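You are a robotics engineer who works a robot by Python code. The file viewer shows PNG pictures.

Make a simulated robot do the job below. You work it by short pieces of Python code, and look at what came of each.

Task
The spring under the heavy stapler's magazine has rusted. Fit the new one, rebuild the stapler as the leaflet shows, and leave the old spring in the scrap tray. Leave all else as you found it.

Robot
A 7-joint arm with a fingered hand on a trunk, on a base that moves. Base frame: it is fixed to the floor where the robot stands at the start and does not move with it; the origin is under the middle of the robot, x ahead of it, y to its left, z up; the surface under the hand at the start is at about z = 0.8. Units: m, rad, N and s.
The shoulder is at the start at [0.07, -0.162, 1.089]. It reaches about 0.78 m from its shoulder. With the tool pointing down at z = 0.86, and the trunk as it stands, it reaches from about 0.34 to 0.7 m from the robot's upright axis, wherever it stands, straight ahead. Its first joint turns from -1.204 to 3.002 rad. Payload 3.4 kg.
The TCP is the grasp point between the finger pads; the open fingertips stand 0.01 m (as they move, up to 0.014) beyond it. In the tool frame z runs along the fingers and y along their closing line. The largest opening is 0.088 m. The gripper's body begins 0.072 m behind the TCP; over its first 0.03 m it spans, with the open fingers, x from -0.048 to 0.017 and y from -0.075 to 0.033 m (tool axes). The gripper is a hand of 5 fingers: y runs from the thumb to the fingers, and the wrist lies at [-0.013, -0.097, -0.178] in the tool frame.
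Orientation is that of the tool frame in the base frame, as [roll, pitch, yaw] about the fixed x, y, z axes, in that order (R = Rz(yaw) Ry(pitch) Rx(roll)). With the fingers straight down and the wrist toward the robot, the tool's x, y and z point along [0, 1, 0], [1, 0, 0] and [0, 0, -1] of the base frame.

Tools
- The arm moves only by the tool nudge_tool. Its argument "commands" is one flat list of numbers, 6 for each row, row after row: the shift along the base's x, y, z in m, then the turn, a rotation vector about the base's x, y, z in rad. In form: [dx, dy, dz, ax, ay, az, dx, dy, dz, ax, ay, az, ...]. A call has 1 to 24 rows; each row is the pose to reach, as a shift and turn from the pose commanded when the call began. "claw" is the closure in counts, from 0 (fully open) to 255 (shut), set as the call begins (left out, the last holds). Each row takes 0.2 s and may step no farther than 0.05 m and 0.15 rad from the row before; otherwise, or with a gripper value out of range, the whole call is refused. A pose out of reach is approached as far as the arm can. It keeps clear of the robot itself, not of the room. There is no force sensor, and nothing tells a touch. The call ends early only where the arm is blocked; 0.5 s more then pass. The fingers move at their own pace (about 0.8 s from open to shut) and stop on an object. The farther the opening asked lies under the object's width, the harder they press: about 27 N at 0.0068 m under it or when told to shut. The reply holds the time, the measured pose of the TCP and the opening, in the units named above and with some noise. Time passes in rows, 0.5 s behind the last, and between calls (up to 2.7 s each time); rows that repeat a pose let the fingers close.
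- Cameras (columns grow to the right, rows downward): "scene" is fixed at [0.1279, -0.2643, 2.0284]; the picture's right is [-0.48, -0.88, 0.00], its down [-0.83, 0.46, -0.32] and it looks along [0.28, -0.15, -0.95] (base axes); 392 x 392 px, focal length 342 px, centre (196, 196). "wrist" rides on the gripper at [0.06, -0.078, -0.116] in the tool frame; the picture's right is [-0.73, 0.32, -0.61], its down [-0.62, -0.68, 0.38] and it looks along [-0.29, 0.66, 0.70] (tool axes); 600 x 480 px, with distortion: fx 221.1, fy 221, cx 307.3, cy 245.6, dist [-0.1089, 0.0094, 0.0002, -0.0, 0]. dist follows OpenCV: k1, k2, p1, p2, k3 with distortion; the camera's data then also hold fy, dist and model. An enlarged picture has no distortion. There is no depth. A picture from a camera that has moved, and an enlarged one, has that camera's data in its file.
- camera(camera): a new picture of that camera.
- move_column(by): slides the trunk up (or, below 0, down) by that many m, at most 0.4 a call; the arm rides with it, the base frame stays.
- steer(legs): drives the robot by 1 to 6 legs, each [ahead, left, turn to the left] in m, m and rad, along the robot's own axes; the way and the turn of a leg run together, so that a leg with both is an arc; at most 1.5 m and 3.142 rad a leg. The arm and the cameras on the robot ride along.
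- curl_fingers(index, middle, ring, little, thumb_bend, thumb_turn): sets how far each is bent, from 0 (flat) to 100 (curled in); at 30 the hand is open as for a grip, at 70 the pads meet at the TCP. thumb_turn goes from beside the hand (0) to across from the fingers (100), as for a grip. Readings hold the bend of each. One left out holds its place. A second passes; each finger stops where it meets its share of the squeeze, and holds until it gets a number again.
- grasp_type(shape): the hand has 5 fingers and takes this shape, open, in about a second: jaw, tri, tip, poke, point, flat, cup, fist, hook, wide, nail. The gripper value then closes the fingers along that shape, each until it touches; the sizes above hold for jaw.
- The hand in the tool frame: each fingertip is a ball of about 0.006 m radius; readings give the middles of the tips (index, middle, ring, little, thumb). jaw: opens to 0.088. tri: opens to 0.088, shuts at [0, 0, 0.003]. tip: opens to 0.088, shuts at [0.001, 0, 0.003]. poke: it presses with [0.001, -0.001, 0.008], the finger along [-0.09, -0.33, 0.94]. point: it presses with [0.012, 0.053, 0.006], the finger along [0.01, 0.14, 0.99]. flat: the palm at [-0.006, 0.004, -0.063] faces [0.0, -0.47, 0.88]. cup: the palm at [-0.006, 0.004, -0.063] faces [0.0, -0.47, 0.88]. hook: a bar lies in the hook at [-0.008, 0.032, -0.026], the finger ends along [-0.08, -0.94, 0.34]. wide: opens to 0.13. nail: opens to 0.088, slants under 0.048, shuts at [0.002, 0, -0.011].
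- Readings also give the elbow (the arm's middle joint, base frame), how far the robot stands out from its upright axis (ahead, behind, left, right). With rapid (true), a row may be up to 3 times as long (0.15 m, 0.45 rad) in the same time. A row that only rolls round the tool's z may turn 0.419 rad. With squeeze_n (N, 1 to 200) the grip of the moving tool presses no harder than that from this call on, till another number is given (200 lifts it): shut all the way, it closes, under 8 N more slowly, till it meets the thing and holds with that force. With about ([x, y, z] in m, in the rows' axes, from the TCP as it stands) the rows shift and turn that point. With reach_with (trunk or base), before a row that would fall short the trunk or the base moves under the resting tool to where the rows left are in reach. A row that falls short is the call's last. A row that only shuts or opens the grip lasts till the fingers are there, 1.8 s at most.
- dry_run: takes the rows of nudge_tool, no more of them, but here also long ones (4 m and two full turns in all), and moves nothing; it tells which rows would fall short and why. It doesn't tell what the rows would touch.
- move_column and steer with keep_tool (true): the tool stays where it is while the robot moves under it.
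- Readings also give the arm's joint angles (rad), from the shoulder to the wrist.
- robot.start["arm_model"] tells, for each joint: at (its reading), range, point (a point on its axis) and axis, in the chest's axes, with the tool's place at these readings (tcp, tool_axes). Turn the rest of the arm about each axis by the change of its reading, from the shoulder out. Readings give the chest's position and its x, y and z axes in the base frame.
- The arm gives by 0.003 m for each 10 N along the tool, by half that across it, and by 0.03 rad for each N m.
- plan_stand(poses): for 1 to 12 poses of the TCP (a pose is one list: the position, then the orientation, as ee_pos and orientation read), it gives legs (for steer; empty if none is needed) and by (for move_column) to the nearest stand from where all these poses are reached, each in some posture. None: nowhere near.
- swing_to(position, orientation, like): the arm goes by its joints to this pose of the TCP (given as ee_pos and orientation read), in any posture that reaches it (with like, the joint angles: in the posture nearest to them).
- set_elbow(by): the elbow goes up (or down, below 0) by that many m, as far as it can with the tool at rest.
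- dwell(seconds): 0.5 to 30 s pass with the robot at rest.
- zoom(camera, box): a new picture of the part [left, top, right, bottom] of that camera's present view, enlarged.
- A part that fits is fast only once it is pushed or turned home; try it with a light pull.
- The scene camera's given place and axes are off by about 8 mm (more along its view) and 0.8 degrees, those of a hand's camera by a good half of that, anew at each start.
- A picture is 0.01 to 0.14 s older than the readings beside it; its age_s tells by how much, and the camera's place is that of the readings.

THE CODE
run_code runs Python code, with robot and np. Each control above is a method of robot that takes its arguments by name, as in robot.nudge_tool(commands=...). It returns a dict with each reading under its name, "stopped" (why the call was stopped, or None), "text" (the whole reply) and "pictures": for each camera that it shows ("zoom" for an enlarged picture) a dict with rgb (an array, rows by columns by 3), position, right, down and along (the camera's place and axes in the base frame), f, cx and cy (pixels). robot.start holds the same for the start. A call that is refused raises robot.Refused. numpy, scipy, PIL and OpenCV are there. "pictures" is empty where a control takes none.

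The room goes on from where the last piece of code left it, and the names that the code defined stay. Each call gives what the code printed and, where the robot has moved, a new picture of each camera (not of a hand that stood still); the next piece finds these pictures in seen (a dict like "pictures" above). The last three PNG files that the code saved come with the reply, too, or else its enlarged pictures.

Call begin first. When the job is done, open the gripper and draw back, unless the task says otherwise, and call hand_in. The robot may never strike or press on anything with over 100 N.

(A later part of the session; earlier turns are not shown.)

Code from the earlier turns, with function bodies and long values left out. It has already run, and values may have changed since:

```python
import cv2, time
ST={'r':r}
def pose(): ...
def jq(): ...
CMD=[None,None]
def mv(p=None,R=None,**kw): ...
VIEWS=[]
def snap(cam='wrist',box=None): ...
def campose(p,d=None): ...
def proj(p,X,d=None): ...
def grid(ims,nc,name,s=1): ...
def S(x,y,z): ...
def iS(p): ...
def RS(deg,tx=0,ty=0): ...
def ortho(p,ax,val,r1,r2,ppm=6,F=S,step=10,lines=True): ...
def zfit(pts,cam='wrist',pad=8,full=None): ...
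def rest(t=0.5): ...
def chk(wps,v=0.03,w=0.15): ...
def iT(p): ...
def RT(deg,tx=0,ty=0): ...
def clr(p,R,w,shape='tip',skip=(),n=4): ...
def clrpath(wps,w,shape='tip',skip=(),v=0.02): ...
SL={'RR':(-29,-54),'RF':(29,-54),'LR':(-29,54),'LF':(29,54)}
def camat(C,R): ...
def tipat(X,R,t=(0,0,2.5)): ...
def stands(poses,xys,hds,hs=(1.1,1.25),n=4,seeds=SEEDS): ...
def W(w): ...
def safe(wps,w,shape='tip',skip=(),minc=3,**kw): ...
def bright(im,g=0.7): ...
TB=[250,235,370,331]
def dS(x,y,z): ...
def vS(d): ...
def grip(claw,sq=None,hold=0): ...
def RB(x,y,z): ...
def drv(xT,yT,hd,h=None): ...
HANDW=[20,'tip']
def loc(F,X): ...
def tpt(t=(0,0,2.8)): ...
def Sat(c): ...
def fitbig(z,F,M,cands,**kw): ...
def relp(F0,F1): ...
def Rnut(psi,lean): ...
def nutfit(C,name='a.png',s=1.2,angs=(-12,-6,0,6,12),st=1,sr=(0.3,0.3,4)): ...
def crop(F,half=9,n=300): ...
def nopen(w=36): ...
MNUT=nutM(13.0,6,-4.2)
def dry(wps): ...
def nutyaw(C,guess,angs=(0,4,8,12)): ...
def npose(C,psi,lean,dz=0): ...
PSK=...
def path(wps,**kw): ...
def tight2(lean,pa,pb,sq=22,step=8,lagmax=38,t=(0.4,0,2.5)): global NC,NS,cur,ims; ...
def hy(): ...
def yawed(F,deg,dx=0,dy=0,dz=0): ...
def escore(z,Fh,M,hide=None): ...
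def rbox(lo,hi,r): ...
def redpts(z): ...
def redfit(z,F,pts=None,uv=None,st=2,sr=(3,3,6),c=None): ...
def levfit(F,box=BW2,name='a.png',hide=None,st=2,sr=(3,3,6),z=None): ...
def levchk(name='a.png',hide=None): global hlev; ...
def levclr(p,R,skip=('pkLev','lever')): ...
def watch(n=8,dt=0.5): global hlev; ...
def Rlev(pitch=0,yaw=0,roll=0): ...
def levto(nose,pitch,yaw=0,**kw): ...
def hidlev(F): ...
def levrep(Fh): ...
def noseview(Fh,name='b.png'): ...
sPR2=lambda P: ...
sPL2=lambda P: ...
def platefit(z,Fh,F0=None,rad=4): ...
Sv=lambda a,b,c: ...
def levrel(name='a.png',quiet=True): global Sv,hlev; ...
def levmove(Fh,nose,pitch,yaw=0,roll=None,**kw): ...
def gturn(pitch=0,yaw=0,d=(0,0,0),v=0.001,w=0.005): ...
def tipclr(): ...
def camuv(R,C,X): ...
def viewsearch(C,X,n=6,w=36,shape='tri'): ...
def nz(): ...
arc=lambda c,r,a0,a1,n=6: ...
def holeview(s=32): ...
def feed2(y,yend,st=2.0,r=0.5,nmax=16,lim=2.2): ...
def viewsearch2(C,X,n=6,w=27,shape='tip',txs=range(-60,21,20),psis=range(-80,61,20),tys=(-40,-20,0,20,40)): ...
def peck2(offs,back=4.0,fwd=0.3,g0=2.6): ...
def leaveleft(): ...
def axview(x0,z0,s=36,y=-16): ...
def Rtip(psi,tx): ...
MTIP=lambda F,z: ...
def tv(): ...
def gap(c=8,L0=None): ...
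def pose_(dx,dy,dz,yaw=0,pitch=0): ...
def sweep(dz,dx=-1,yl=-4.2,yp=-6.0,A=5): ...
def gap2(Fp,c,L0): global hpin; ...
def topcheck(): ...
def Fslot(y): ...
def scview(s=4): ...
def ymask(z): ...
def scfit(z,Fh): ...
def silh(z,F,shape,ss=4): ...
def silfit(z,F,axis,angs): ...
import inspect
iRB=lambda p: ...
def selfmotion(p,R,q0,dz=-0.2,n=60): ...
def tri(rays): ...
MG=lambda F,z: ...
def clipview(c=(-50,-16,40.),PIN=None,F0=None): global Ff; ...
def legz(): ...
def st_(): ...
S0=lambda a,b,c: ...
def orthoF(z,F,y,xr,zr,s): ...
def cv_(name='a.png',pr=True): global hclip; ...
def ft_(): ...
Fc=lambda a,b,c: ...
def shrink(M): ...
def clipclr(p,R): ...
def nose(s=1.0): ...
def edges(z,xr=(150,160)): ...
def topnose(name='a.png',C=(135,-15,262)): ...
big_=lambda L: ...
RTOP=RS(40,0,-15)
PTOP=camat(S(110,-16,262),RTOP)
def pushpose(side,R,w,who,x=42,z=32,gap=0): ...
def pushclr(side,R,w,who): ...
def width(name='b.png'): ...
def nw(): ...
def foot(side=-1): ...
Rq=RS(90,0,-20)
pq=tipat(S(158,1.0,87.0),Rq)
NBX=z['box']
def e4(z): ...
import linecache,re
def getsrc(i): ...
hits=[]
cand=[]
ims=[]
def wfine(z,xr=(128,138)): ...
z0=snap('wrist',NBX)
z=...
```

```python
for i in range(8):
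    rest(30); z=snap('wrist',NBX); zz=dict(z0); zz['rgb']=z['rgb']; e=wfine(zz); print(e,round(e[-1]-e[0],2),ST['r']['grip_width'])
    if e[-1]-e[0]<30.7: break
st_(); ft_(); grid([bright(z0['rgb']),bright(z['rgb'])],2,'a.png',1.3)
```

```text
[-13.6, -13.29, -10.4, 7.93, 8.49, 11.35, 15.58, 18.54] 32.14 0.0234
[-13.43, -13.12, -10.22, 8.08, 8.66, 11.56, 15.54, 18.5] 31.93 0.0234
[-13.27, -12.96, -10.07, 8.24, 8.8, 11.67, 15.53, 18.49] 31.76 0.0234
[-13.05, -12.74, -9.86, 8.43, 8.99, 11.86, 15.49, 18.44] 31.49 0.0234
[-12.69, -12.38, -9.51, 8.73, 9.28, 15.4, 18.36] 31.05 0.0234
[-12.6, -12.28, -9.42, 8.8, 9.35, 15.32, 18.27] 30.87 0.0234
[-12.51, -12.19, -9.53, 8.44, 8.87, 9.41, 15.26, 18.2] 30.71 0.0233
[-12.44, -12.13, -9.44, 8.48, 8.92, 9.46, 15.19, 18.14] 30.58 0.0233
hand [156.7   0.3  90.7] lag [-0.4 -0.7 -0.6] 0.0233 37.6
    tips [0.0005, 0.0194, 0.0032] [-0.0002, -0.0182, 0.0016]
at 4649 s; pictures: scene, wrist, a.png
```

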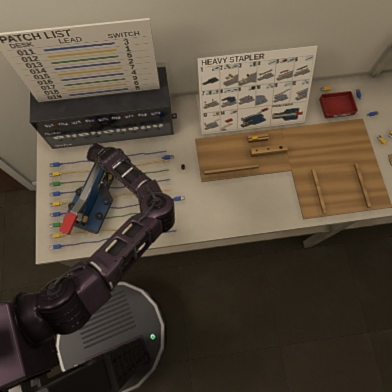

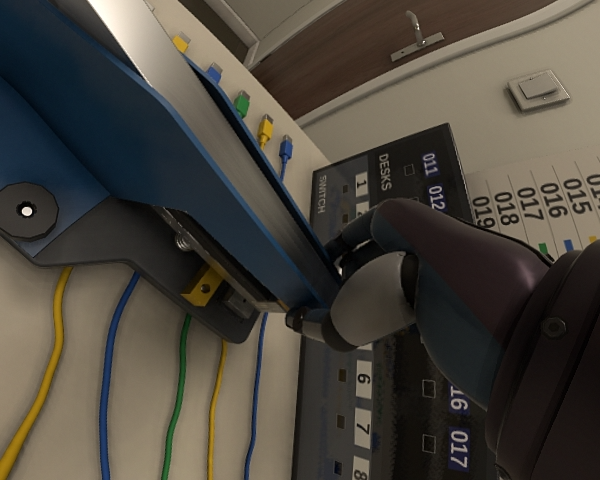

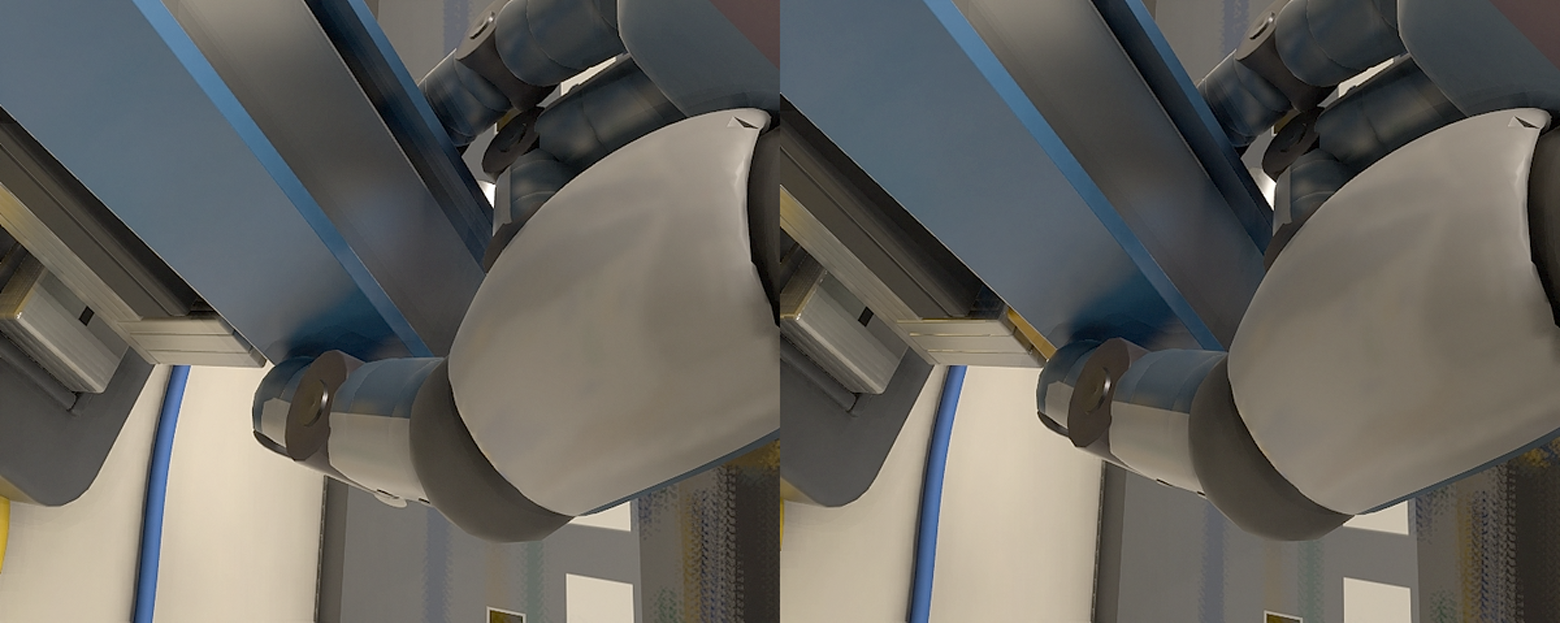

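```python
mv(claw=W(48),hold=2); safe([(CMD[0]+dS(-4,0,35),None)],48,v=0.006,minc=0.5)
def gotop():
    w=[(S(160,-10,160),CMD[1]),(PTOP,RTOP)] if iS(CMD[0])[2]<155 else [(PTOP,RTOP)]
    safe(w,HANDW[0],v=0.015,minc=5); rest()
gotop(); width('a.png'); rest(20); width(None)
```

```text
(100, 108) [-14.6, -14.0, -11.4, -10.2, 11.1, 11.8, 13.6, 14.2, 16.9]
   (150, 158) [-13.6, -13.1, -10.3, -9.8, -9.2, 12.0, 12.8, 14.8, 17.8]
   (179, 184) [-12.8, -9.8, -9.3, 13.2, 15.2, 18.0]
   (100, 108) [-14.6, -13.9, -11.4, -10.8, -10.1, 11.1, 11.8, 14.2, 16.9, 17.3]
   (150, 158) [-13.5, -13.0, -10.2, -9.7, -9.2, 12.0, 12.8, 14.8, 17.9]
   (179, 184) [-12.7, -9.7, -9.2, 13.2, 15.3, 18.1]
at 4677 s; pictures: scene, wrist, a.png
```

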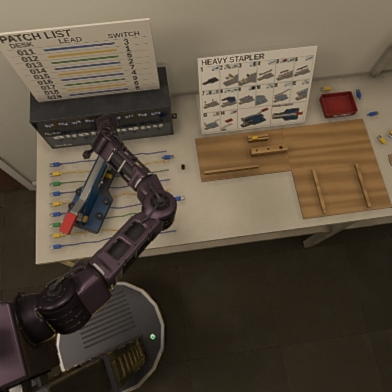

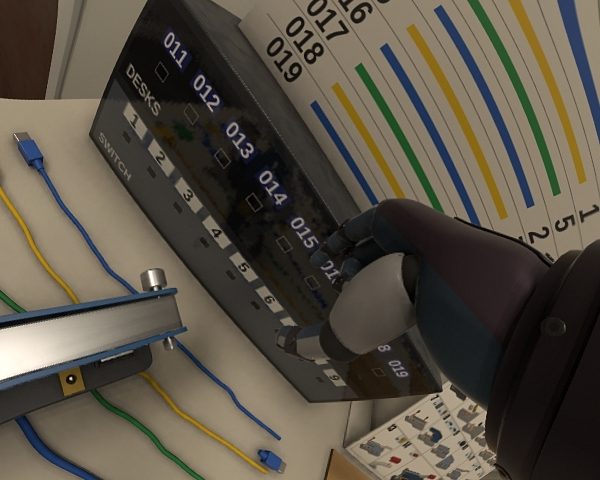

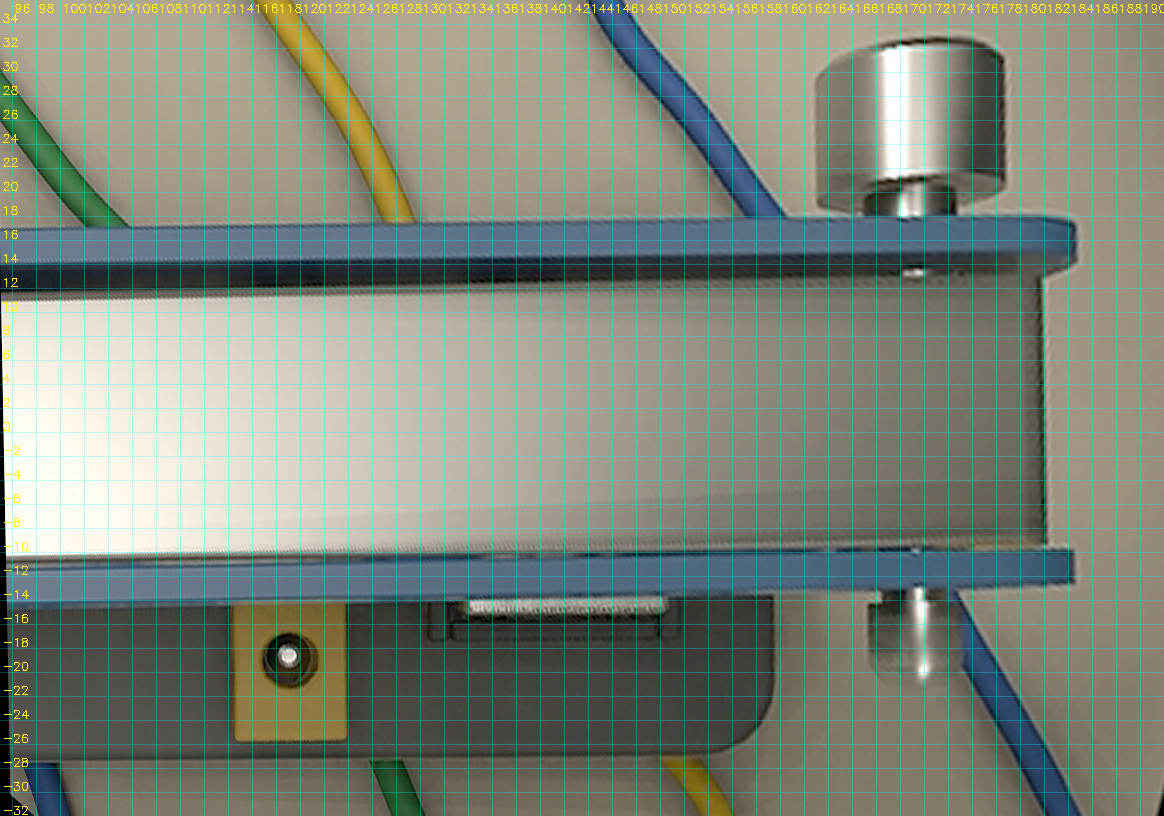

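```python
def bestviews(F,k,ids,n=2):
    X=F(*SL[k],36); c=[]
    for v in (VIEWS[i] for i in ids):
        if v.get('cam')!='wrist' or v.get('rgb') is None: continue
        C=campose(v)[0]
        if (campose(v)[1][:,2]@(X-C))<=0: continue
        uv=proj(v,X); d=(C-X)/np.linalg.norm(C-X)
        if 50<uv[0]<550 and 50<uv[1]<430 and d[2]>0.6: c.append((round(float(np.linalg.norm(proj(v,F(SL[k][0],SL[k][1]+1,36))-uv)),1),v['id']))
    return sorted(c)[::-1][:n]
for k in SL: print(k,bestviews(S0,k,range(0,330),5))
R=RS(75,0,5); safe([(CMD[0]+dS(-30,0,25),None),(camat(S(0,-40,300),R),R)],48,v=0.02,minc=8); rest()
NOW={}
for k in SL:
    c=S(*SL[k],36); R=CMD[1]; safe([(camat(S(SL[k][0]-10,SL[k][1]*1.2,290),R),R)],48,v=0.02,minc=8); rest(); NOW[k]=zfit([c],pad=18)
grid([ortho(NOW[k],'z',36,(SL[k][0]-17,SL[k][0]+17),(SL[k][1]-17,SL[k][1]+17),13,step=5,lines=False) for k in SL],4,'a.png')
```

```text
RR [(7.4, 102), (6.9, 96), (6.3, 140), (5.6, 134), (5.5, 100)]
RF [(6.4, 102), (6.0, 96), (5.7, 140), (5.1, 100), (5.0, 134)]
LR [(5.6, 124), (4.8, 294), (4.8, 108), (4.7, 104), (4.2, 20)]
LF [(5.0, 124), (4.7, 108), (4.5, 104), (4.2, 294), (4.1, 92)]
Traceback (most recent call last):
  File "code544", line 15, in <module>
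    c=S(*SL[k],36); R=CMD[1]; safe([(camat(S(SL[k][0]-10,SL[k][1]*1.2,290),R),R)],48,v=0.02,minc=8); rest(); NOW[k]=zfit([c],pad=18)
                              ~~~~^^^^^^^^^^^^^^^^^^^^^^^^^^^^^^^^^^^^^^^^^^^^^^^^^^^^^^^^^^^^^^^^^
  File "code38", line 17, in safe
    if c[0]<0.02 or c[1]<0.9 or k[0]<minc: raise Exception('unsafe %s %s'%(c,k))
                                           ^^^^^^^^^^^^^^^^^^^^^^^^^^^^^^^^^^^^^
Exception: unsafe (0.473, 1.105, array([ 1.09,  0.84, -1.24,  1.69,  1.17, -0.94,  0.28])) (5.8, 'wrist', 'plateR')
at 4683 s; pictures: scene, wrist, 5611_zoom.png, 5615_zoom.png
```

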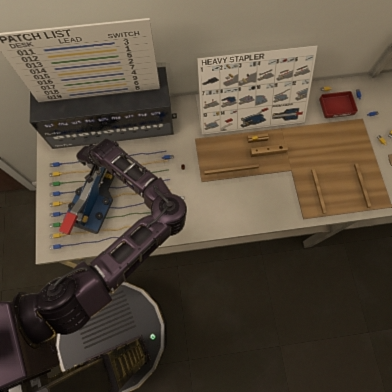

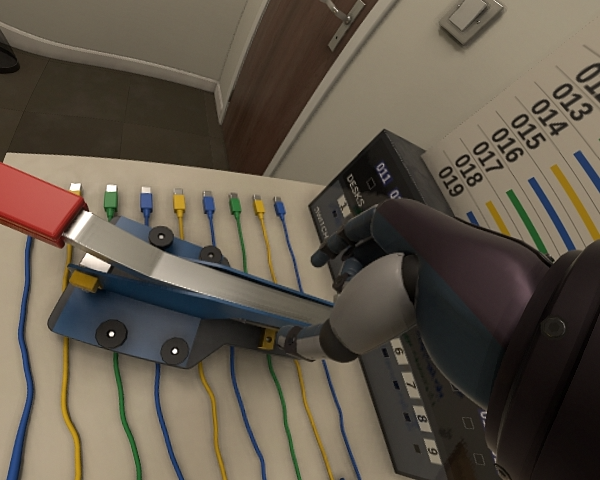

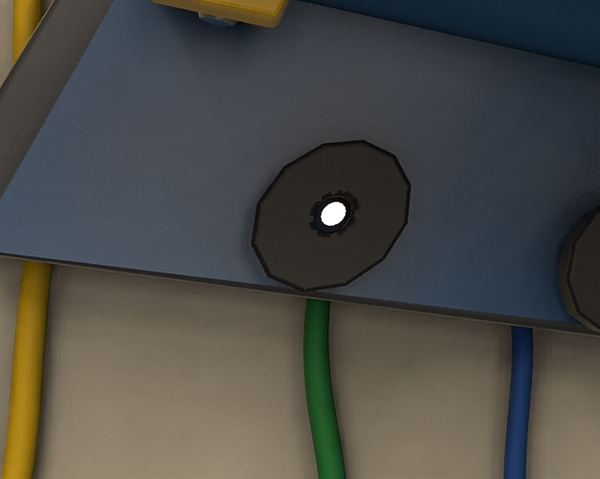

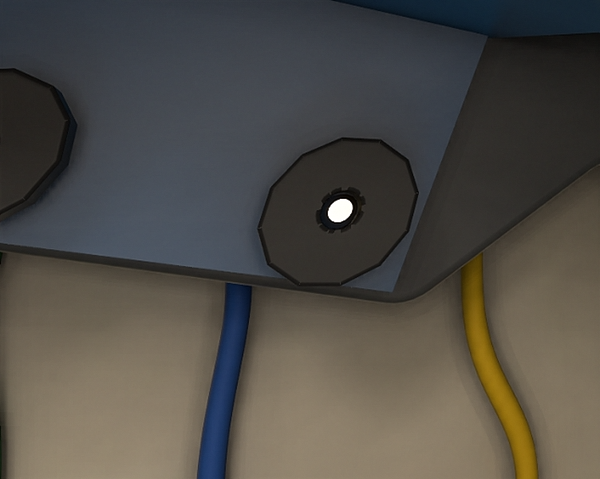

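```python
for k,C in (('LR',S(-45,50,300)),('LF',S(0,45,300))):
    wp=[(camat(C,R),R)]; print(clrpath(wp,48,skip=('plateR','plateL')),iS(wp[0][0])); safe(wp,48,v=0.02,minc=8,skip=('plateR','plateL')); rest(); NOW[k]=zfit([S(*SL[k],36)],pad=18)
old={'RR':102,'RF':102,'LR':124,'LF':124}
o_=lambda v,k,F:ortho(v,'z',36,(SL[k][0]-17,SL[k][0]+17),(SL[k][1]-17,SL[k][1]+17),13,F=F,step=5,lines=False)
grid([o_(VIEWS[old[k]],k,S0) for k in SL]+[o_(NOW[k],k,S) for k in SL],4,'a.png')
```

```text
(8.8, 'wrist', 'lever') [ 22.696  104.3478 181.1061]
(8.8, 'wrist', 'lever') [ 67.696   99.3478 181.1061]
at 4687 s; pictures: scene, wrist, a.png
```

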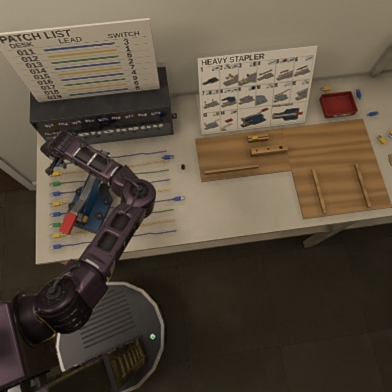

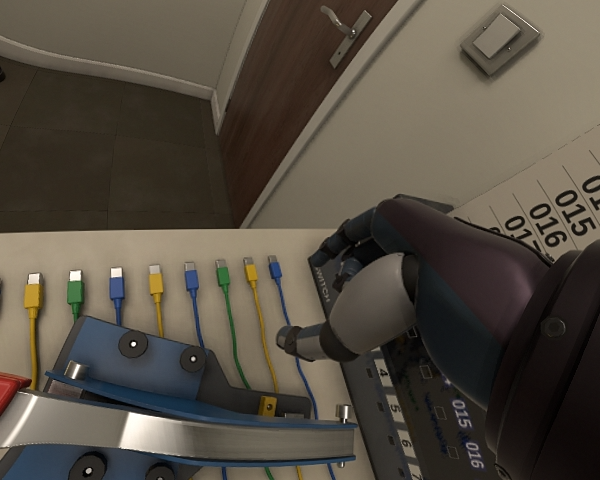

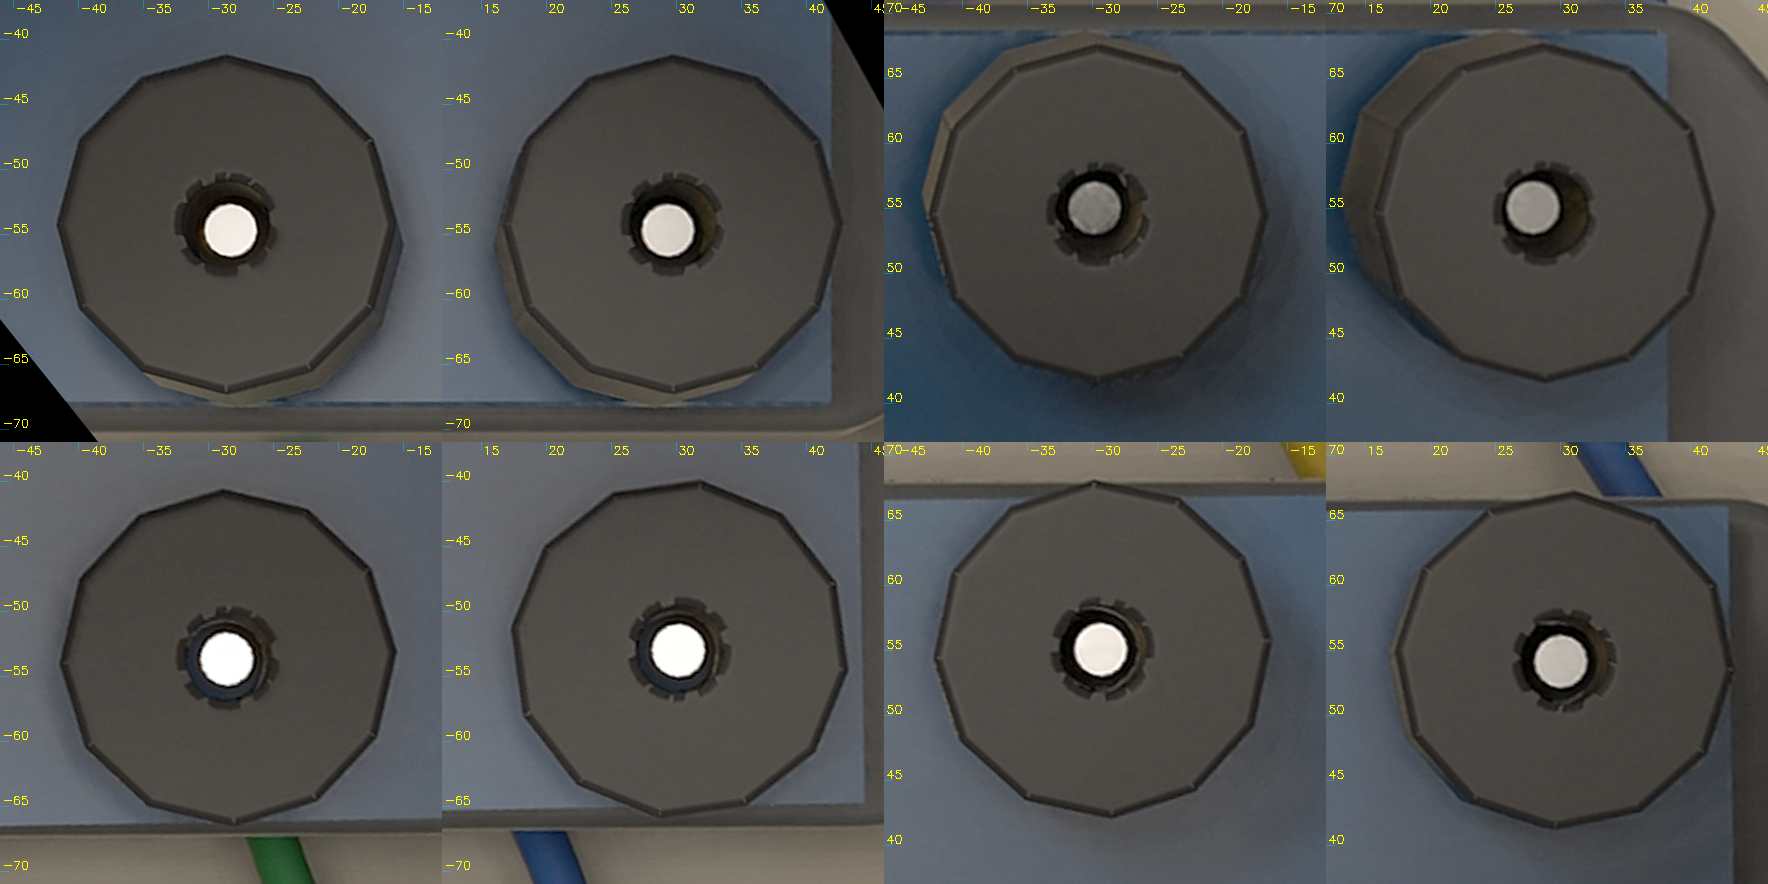

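```python
def nutcentre(v,k,F):
    im=ortho(v,'z',36,(SL[k][0]-17,SL[k][0]+17),(SL[k][1]-17,SL[k][1]+17),13,F=F,step=1000,lines=False); ST['z']=v
    c=(lambda a,b,d:F(SL[k][0]+a,SL[k][1]+b,30+d)); Fh=fitbig(v,c,MNUT,[(0,0,0,0,0,a) for a in (-12,-6,0,6,12)],st=(1,1,0.3),sr=(0.1,0.1,4),rad=2); return loc(F,Fh(0,0,6)),relp(F,Fh)[1][2]
def unwrap(v,k,F):
    c,yaw=nutcentre(v,k,F); th=np.radians(np.arange(0,360,0.5)); rr=np.arange(2.2,5.2,0.03); P=np.array([F(c[0]+r*np.cos(t),c[1]+r*np.sin(t),c[2]) for r in rr for t in th]); uv=proj(v,P).reshape(len(rr),len(th),2).astype(np.float32)
    g=cv2.remap(v['rgb'],uv[...,0],uv[...,1],cv2.INTER_CUBIC).astype(np.float32).mean(2); m=np.median(g[-10:]); return np.clip(g/m*200,0,255).astype(np.uint8),yaw
rows=[]
for k in SL:
    a,y0=unwrap(VIEWS[old[k]],k,S0); b,y1=unwrap(NOW[k],k,S); print(k,y0,y1); rows+=[a,b,np.zeros((12,720),np.uint8)]
im=cv2.resize(np.vstack(rows),None,fx=2,fy=1.2); grid([np.dstack([im]*3)],1,'a.png')
```

```text
RR 0.5 1.0
RF 0.0 -5.8
LR 0.2 0.9
LF -0.0 -0.8
at 4687 s; pictures: a.png
```

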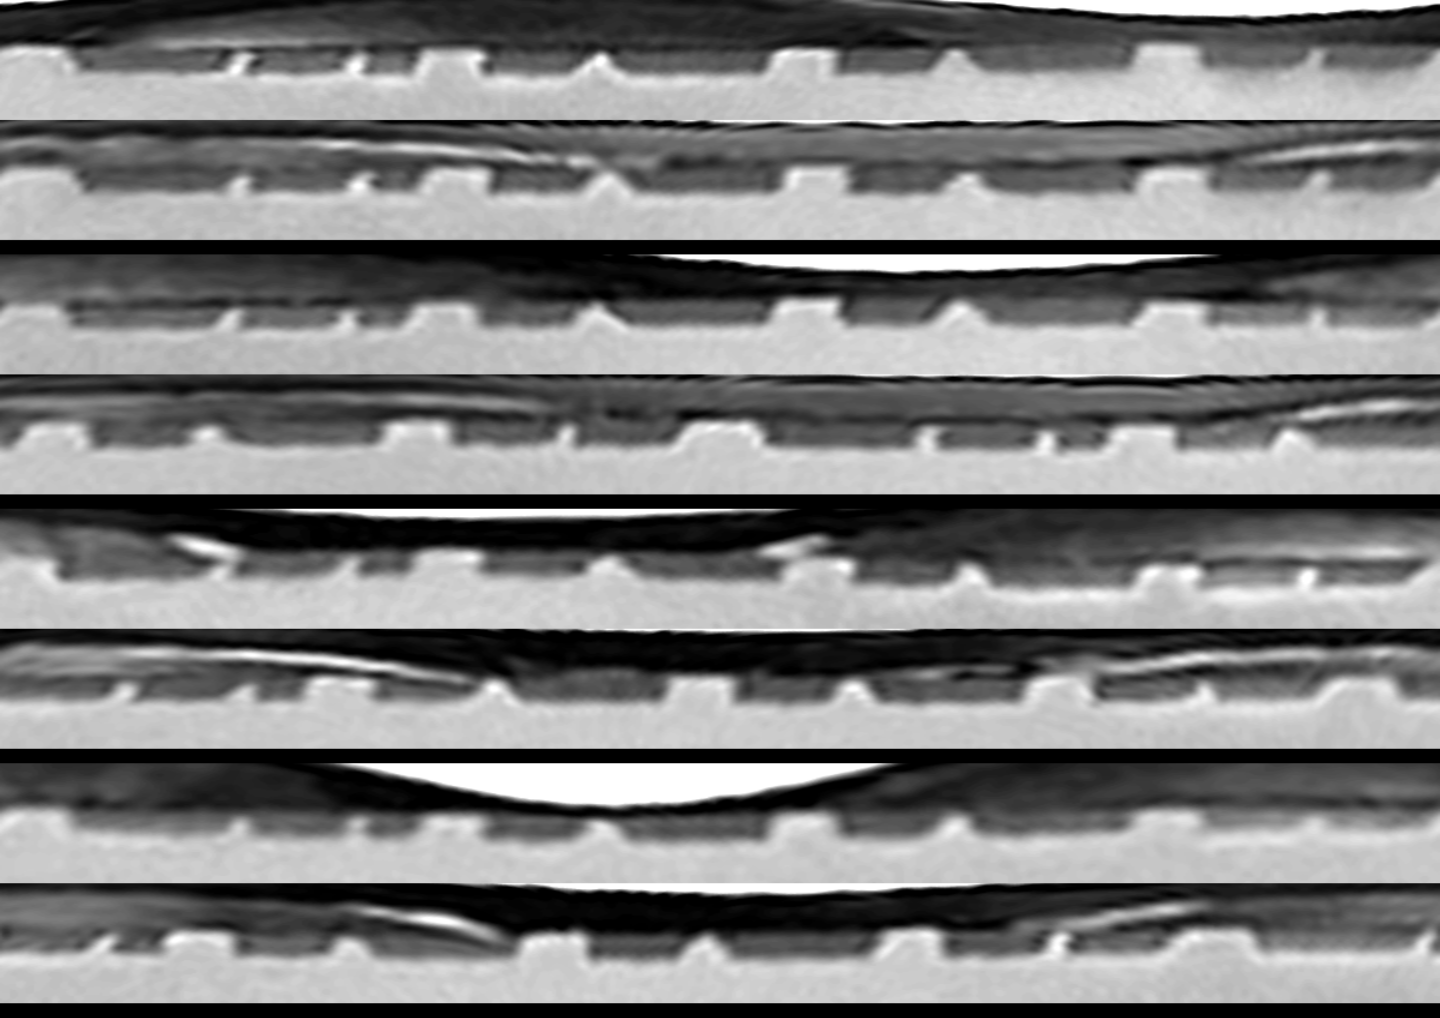

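```python
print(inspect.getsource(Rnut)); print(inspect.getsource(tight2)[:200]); 
NC=S(29.2,-54.0,32)
for ps in (-44,-20,10,30,50): print(ps,clr(*npose(NC,ps,20),37,skip=('nutRF',),n=3))
o=stands([npose(NC,10,20,60),npose(NC,10,20),npose(NC,-20,20),npose(NC,-44,20)],[(0.17,y) for y in (0.2,0.28,0.35)],[-10,0,15],hs=(1.26,1.3),n=5,seeds=[np.array([0.6,1.0,-0.9,1.6,0.6,-0.8,1.2])])
```

```text
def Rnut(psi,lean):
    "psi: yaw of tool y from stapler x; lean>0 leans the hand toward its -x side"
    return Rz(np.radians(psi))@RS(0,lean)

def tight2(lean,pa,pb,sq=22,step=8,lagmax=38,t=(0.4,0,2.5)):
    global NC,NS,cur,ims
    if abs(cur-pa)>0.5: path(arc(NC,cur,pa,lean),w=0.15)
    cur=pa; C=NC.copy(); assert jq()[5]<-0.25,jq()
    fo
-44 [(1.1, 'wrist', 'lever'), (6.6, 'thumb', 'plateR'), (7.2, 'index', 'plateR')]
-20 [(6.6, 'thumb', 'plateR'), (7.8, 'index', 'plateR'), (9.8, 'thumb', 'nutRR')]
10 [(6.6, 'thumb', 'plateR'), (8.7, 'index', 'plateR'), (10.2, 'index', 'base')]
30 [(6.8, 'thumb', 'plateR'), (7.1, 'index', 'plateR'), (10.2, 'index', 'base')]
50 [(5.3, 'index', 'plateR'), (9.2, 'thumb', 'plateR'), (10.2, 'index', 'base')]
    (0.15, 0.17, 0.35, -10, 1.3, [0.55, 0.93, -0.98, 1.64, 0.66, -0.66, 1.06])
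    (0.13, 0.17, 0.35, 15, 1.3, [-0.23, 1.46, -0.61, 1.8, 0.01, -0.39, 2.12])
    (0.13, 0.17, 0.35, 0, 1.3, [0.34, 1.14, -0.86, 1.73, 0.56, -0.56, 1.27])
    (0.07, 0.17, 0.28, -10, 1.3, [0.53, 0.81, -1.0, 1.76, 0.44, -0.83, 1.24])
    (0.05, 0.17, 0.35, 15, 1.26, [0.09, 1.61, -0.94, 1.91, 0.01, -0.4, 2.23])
at 4687 s; pictures: none, as the robot has not moved
```

```python
R=Rnut(25,20); w=[(S(60,-20,200),RS(50,5,0)),(S(20,-110,190),R)]; print(chk(w),clrpath(w,48,skip=('plateR','plateL','lever'))); safe(w,48,v=0.025,skip=('plateR','plateL','lever'),claw=W(37)); HANDW[0]=37
print(iT(pose()[0])); 
w=[(RB(0.45,-0.36,1.02),RT(-5,5,-15))]; print(chk(w),iT(w[0][0])); safe(w,37,v=0.025,skip=('plateR','plateL','lever'))
drv(0.17,0.34,-10,1.3); print(jq(),iS(pose()[0]))
w=[npose(NC+dS(0,-30,0),25,20,110),npose(NC,25,20,16)]; print(chk(w+[npose(NC,25,20)]+arc(NC,25,-20,20)),clrpath(w,37),dry(w)[:30]); safe(w,37,v=0.02); rest(); cur=25; print(jq())
Fh=nutfit(NC,'a.png',st=2)
```

```text
(0.193, 1.112, array([ 0.66,  1.69, -1.19,  2.32,  0.56, -0.62,  1.62])) (57.0, 'wrist', 'leaflet')
[606.5054   8.9717 191.7   ]
(0.222, 1.118, array([ 0.64,  1.56, -1.  ,  2.18,  0.41, -0.87,  1.52])) [693.5319 -34.3362 220.    ]
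base [ 0.2796  0.2564 -0.557 ] T [0.1652 0.3415]
[ 0.658  1.566 -1.005  2.182  0.431 -0.867  1.506] [  18.8258 -230.7041  261.3   ]
Traceback (most recent call last):
  File "code548", line 6, in <module>
    w=[npose(NC+dS(0,-30,0),25,20,110),npose(NC,25,20,16)]; print(chk(w+[npose(NC,25,20)]+arc(NC,25,-20,20)),clrpath(w,37),dry(w)[:30]); safe(w,37,v=0.02); rest(); cur=25; print(jq())
                                                                  ~~~^^^^^^^^^^^^^^^^^^^^^^^^^^^^^^^^^^^^^^^
  File "code17", line 4, in chk
    for p,R in wps:
        ^^^
ValueError: too many values to unpack (expected 2)
at 4695 s; pictures: scene, wrist
```

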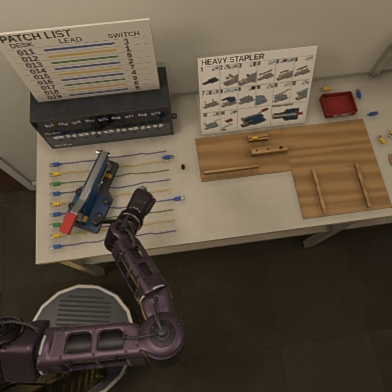

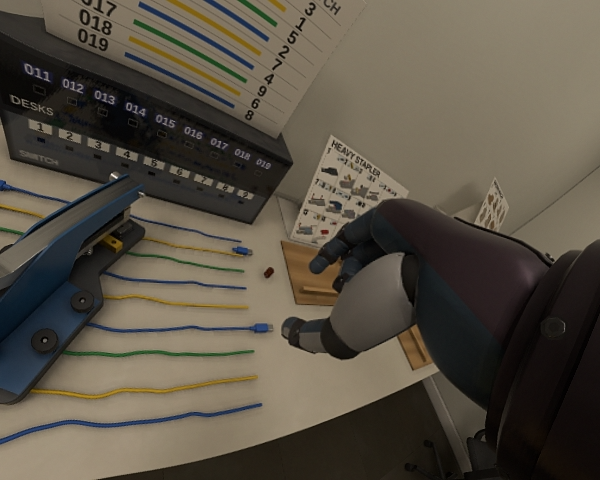

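```python
def arc(C,p0,p1,lean,dz0=0,dz1=None,step=8):
    dz1=dz0 if dz1 is None else dz1; n=int(np.ceil(abs(p1-p0)/step)); return [npose(C,p0+(p1-p0)*k/n,lean,dz0+(dz1-dz0)*k/n) for k in range(1,n+1)]
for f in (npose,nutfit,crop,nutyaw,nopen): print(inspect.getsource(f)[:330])
w=[npose(NC+dS(0,-30,0),25,20,110),npose(NC,25,20,16)]; print(chk(w+[npose(NC,25,20)]+arc(NC,25,-20,20)),clrpath(w,37),dry(w)[:30]); safe(w,37,v=0.02); rest(); cur=25; print(jq())
Fh=nutfit(NC,'a.png',st=2)
```

```text
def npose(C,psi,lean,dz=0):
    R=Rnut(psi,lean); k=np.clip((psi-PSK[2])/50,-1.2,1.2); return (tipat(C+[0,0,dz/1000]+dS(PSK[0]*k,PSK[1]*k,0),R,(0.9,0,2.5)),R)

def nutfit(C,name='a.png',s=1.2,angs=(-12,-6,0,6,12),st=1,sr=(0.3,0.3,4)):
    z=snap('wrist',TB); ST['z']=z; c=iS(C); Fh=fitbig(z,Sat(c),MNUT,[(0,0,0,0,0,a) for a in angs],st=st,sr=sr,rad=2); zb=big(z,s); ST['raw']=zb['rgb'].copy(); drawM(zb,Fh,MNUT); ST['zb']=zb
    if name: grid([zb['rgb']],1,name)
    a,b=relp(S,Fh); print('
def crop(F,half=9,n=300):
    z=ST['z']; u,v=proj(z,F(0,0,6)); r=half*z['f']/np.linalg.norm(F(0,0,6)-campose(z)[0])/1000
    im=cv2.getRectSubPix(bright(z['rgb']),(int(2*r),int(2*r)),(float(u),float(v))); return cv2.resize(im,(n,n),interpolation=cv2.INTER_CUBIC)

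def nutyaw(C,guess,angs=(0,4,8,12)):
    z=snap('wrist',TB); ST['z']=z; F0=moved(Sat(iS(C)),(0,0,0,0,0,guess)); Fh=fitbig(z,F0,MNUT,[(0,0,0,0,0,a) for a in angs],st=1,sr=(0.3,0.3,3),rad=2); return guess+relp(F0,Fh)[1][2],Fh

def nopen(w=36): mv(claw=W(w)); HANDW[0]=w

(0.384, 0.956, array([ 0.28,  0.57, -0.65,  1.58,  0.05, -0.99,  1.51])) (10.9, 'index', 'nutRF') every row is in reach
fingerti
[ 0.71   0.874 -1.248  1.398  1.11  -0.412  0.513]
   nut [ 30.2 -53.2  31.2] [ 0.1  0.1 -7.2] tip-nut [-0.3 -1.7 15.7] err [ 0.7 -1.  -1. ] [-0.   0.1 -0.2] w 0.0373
at 4699 s; pictures: scene, wrist, a.png
```

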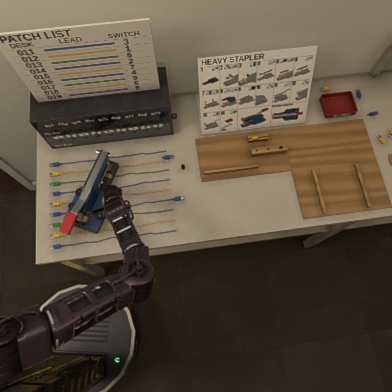

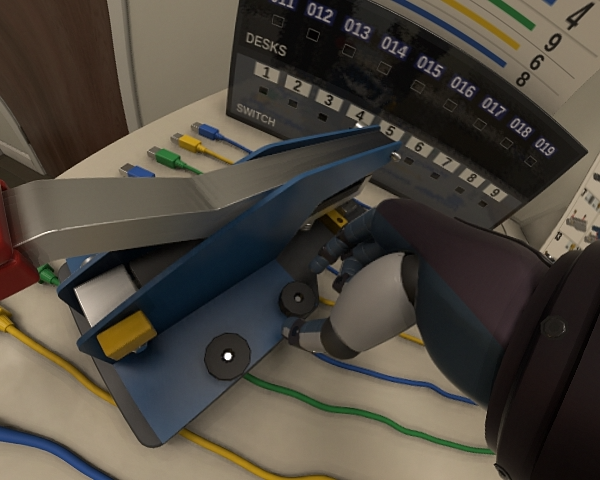

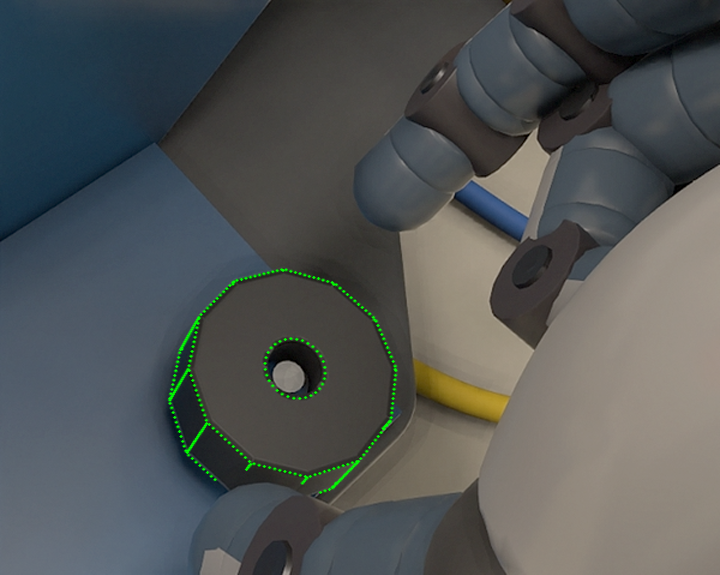

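```python
print(PSK); PSK=(0,0,0); lean=20; NS=0; ims=[]
NC=NC+(Fh(0,0,0)-tpt((0.4,0,2.5)))*[0.7,0.7,0]-[0,0,0.0005]; mv(npose(NC,25,20)[0],v=0.004)
r=tight2(lean,25,-18,sq=20,lagmax=38,step=7); print(r); grid(ims,4,'a.png',1.5)
```

```text
[0, 0, 0]
stroke 1 hand -43 off [ 0.2 -0.  -0.2] [ 0.1 -0.8  0.1] nut [0, 0, 0, 1, 1, -6, -12, -15] net -15.3 yaw mod 30 8.2 at [ 29.7 -52.8  31.5] [(0, -3, 18), (0, -4, 18), (2, -3, 18), (2, -4, 18), (2, -2, 18), (2, -2, 18), (2, -1, 18)] [ 0.3  0.6 -0.7  1.6  0.1 -1.   1.5]
15.299999999999997
at 4710 s; pictures: scene, wrist, a.png
```

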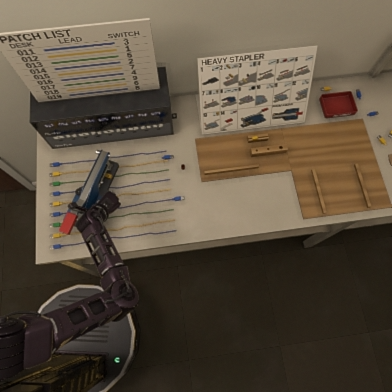

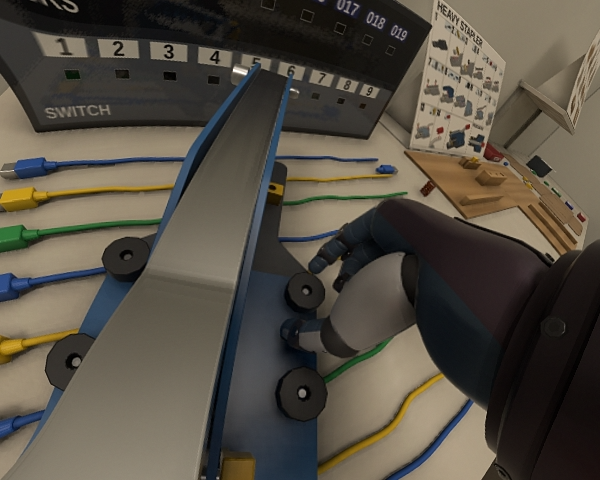

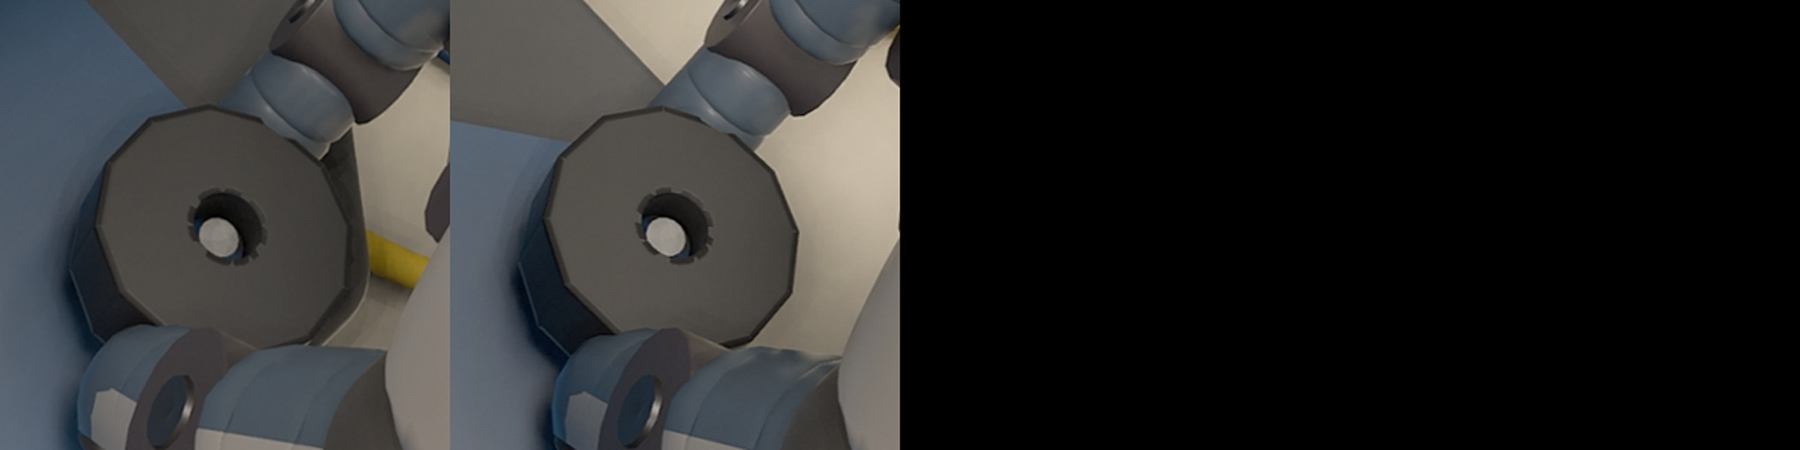

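```python
ims=[]
for i in range(4):
    r=tight2(lean,32,-20,sq=22,lagmax=40,step=7)
    if r<3: break
grid(ims[1::2],4,'a.png',1.5)
```

```text
stroke 2 hand -35 off [ 0.1 -0.   0.6] [ 0.3 -0.4  1.2] nut [0, 0, 0, 0, -1, 0] net -1.6 yaw mod 30 9.2 at [ 28.5 -53.9  29.5] [(1, -3, 15), (1, -4, 15), (0, 0, 15), (0, -4, 14), (1, 2, 13)] [ 0.4  0.8 -0.9  1.5  0.3 -0.7  1.4]
at 4723 s; pictures: scene, wrist, a.png
```

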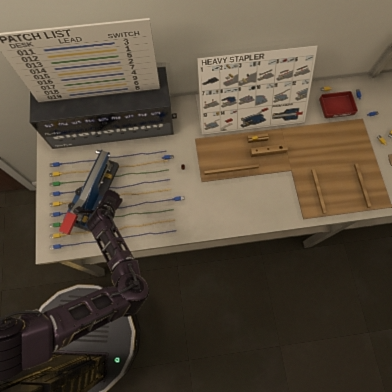

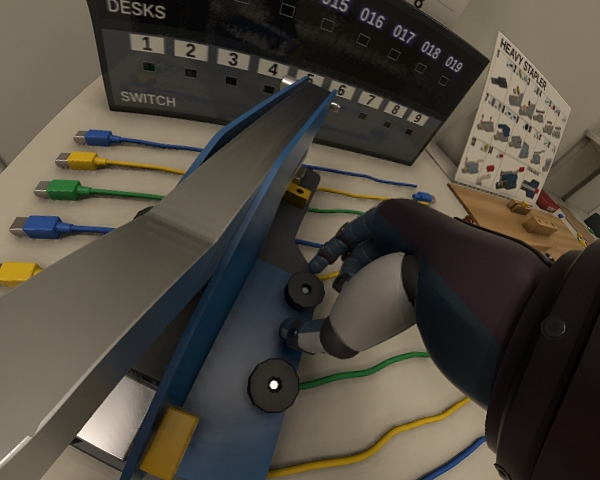

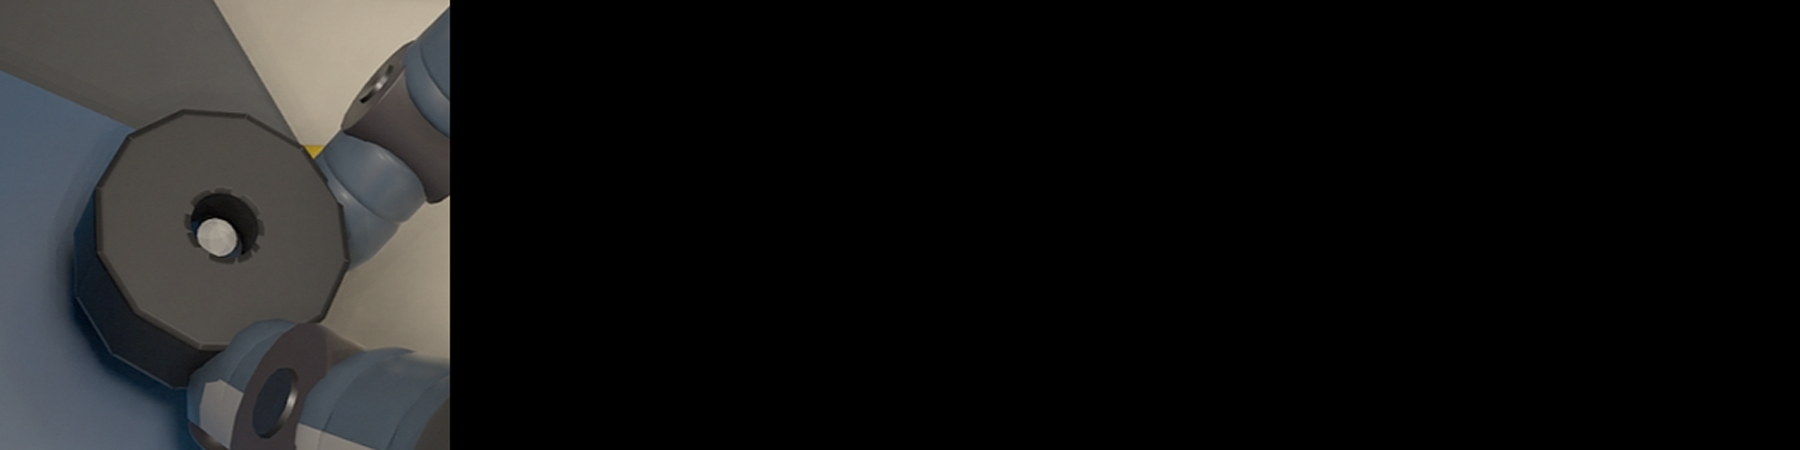

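```python
def tight3(lean,pa,pb,sq=20,step=7,lagmax=48,t=(0.4,0,2.5),zfix=31.3):
    global cur,ims
    if abs(cur-pa)>0.5: path(arc(NC,cur,pa,lean),w=0.15)
    cur=pa; C=NC.copy()
    for i in range(4):
        z=snap('wrist',TB); ST['z']=z; c=iS(C); c[2]=zfix; Fh=fitbig(z,Sat(c),MNUT,[(0,0,0,0,0,a) for a in (-12,-6,0,6,12)],st=(1.5,1.5,0.3),sr=(0.2,0.2,3),rad=2.5); y00=relp(S,Fh)[1][2]
        e=Fh(0,0,0.3)-tpt(t); assert np.linalg.norm(e[:2])<0.004,e
        if np.linalg.norm(e[:2])<0.0006 or i==3: break
        C=C+e*[0.7,0.7,0.5]; mv(npose(C,pa,lean)[0],v=0.002)
    mv(claw=255,sq=sq); HANDW[0]=22; y0,Fh=nutyaw(C,y00,(-5,0,5)); y=y0; out=[0]; ims.append(crop(Fh,22,300)); tp=[]; X0=Fh(0,0,0)
    while cur>pb+0.5:
        s=min(step,cur-pb); path(arc(C,cur,cur-s,lean),w=0.1); cur-=s; y,Fh=nutyaw(C,y-1,(-5,-2,1,3)); out.append(round(y-y0)); f=ST['r']['fingertips']; tp.append((round(f[0][0]*1000),round(f[4][0]*1000),round(ST['r']['grip_width']*1000)))
        if (pa-cur)-(y0-y)>lagmax or ST['r']['grip_width']<0.0138 or np.linalg.norm((Fh(0,0,0)-X0)[:2])>0.003: break
    ims.append(crop(Fh,22,300)); nopen(37); y,Fh=nutyaw(C,y,(-4,0,4))
    print('hand',cur-pa,'off',vS(e),vS(C-NC),'nut',out,'net',round(y-y00,1),'yaw mod 30',round((y+15)%30-15,1),'at',relp(S,Fh)[0],tp); return y00-y
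ims=[]; print(clrpath(arc(NC,cur,-27,20),37,skip=('nutRF',)))
r=tight3(lean,25,-24,sq=20); grid(ims,2,'a.png',1.5)
```

```text
(6.1, 'thumb', 'plateR')
hand -49 off [ 0.3 -0.  -0.2] [1.  0.4 0.2] nut [0, 0, -2, -2, 0, -1, -2, -1] net -6.8 yaw mod 30 3.4 at [ 27.8 -53.2  30.1] [(1, -2, 20), (2, -4, 20), (2, -1, 20), (2, 0, 19), (1, 0, 18), (1, 0, 18), (1, 0, 18)]
at 4735 s; pictures: scene, wrist, a.png
```

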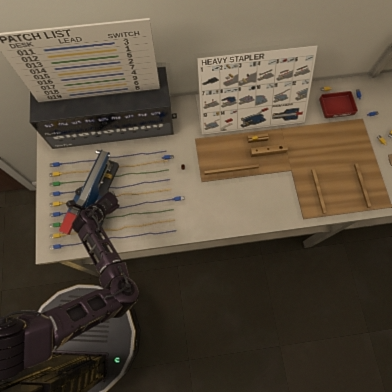

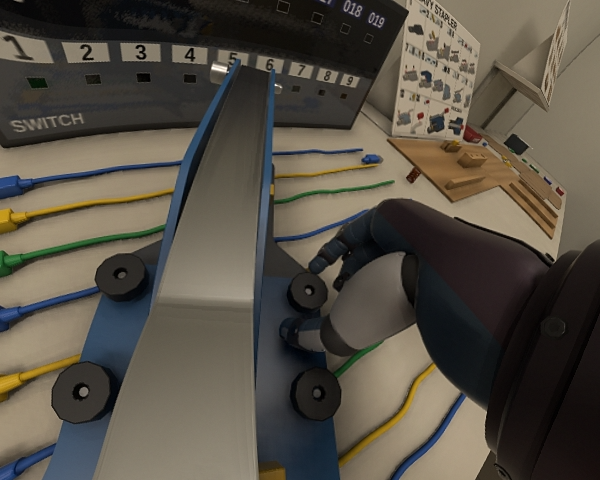

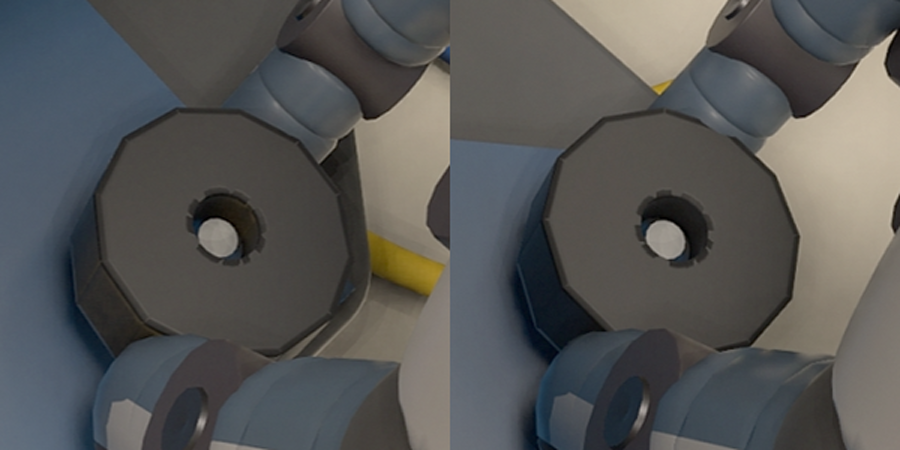

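```python
ims=[]
r=tight3(lean,27,-26,sq=22,lagmax=52); r=tight3(lean,18,-26,sq=24,lagmax=52)
path(arc(NC,cur,15,lean),w=0.15); cur=15; mv(CMD[0]+dS(0,-4,30),v=0.006); R=Rnut(30,10); safe([(tipat(S(40,-90,120),CMD[1]),None),(camat(S(0,-70,290),R),R)],37,v=0.025,skip=('plateR','plateL','lever')); rest()
ims=[]
for k in ('RR','RF'):
    NOW[k]=zfit([S(*SL[k],36)],pad=18); print(k,nutcentre(NOW[k],k,S)); ims.append(o_(NOW[k],k,S))
grid(ims,2,'a.png',1.5)
```

```text
hand -49 off [-0.2  0.3  0.1] [ 0.8 -0.6  0.6] nut [0, 0, -2, 0, 0, 0, 0, -1] net -1.2 yaw mod 30 0.5 at [ 28.8 -53.5  31.6] [(1, -4, 16), (1, -1, 15), (1, -3, 15), (1, -3, 16), (1, 1, 14), (1, -1, 14), (2, -5, 12)]
hand -42 off [-0.1 -0.   0.7] [-0.5 -0.2  0.7] nut [0, 0, 0, -1, -1, 0, -2] net 0.3 yaw mod 30 1.4 at [ 27.2 -51.9  32. ] [(0, -2, 18), (0, -2, 18), (0, -4, 18), (2, -4, 17), (1, 1, 14), (0, -3, 12)]
RR (array([-29.6521, -53.9548,  36.4606]), np.float64(0.6))
RF (array([ 28.3824, -53.9422,  36.2994]), np.float64(2.7))
at 4764 s; pictures: scene, wrist, a.png
```

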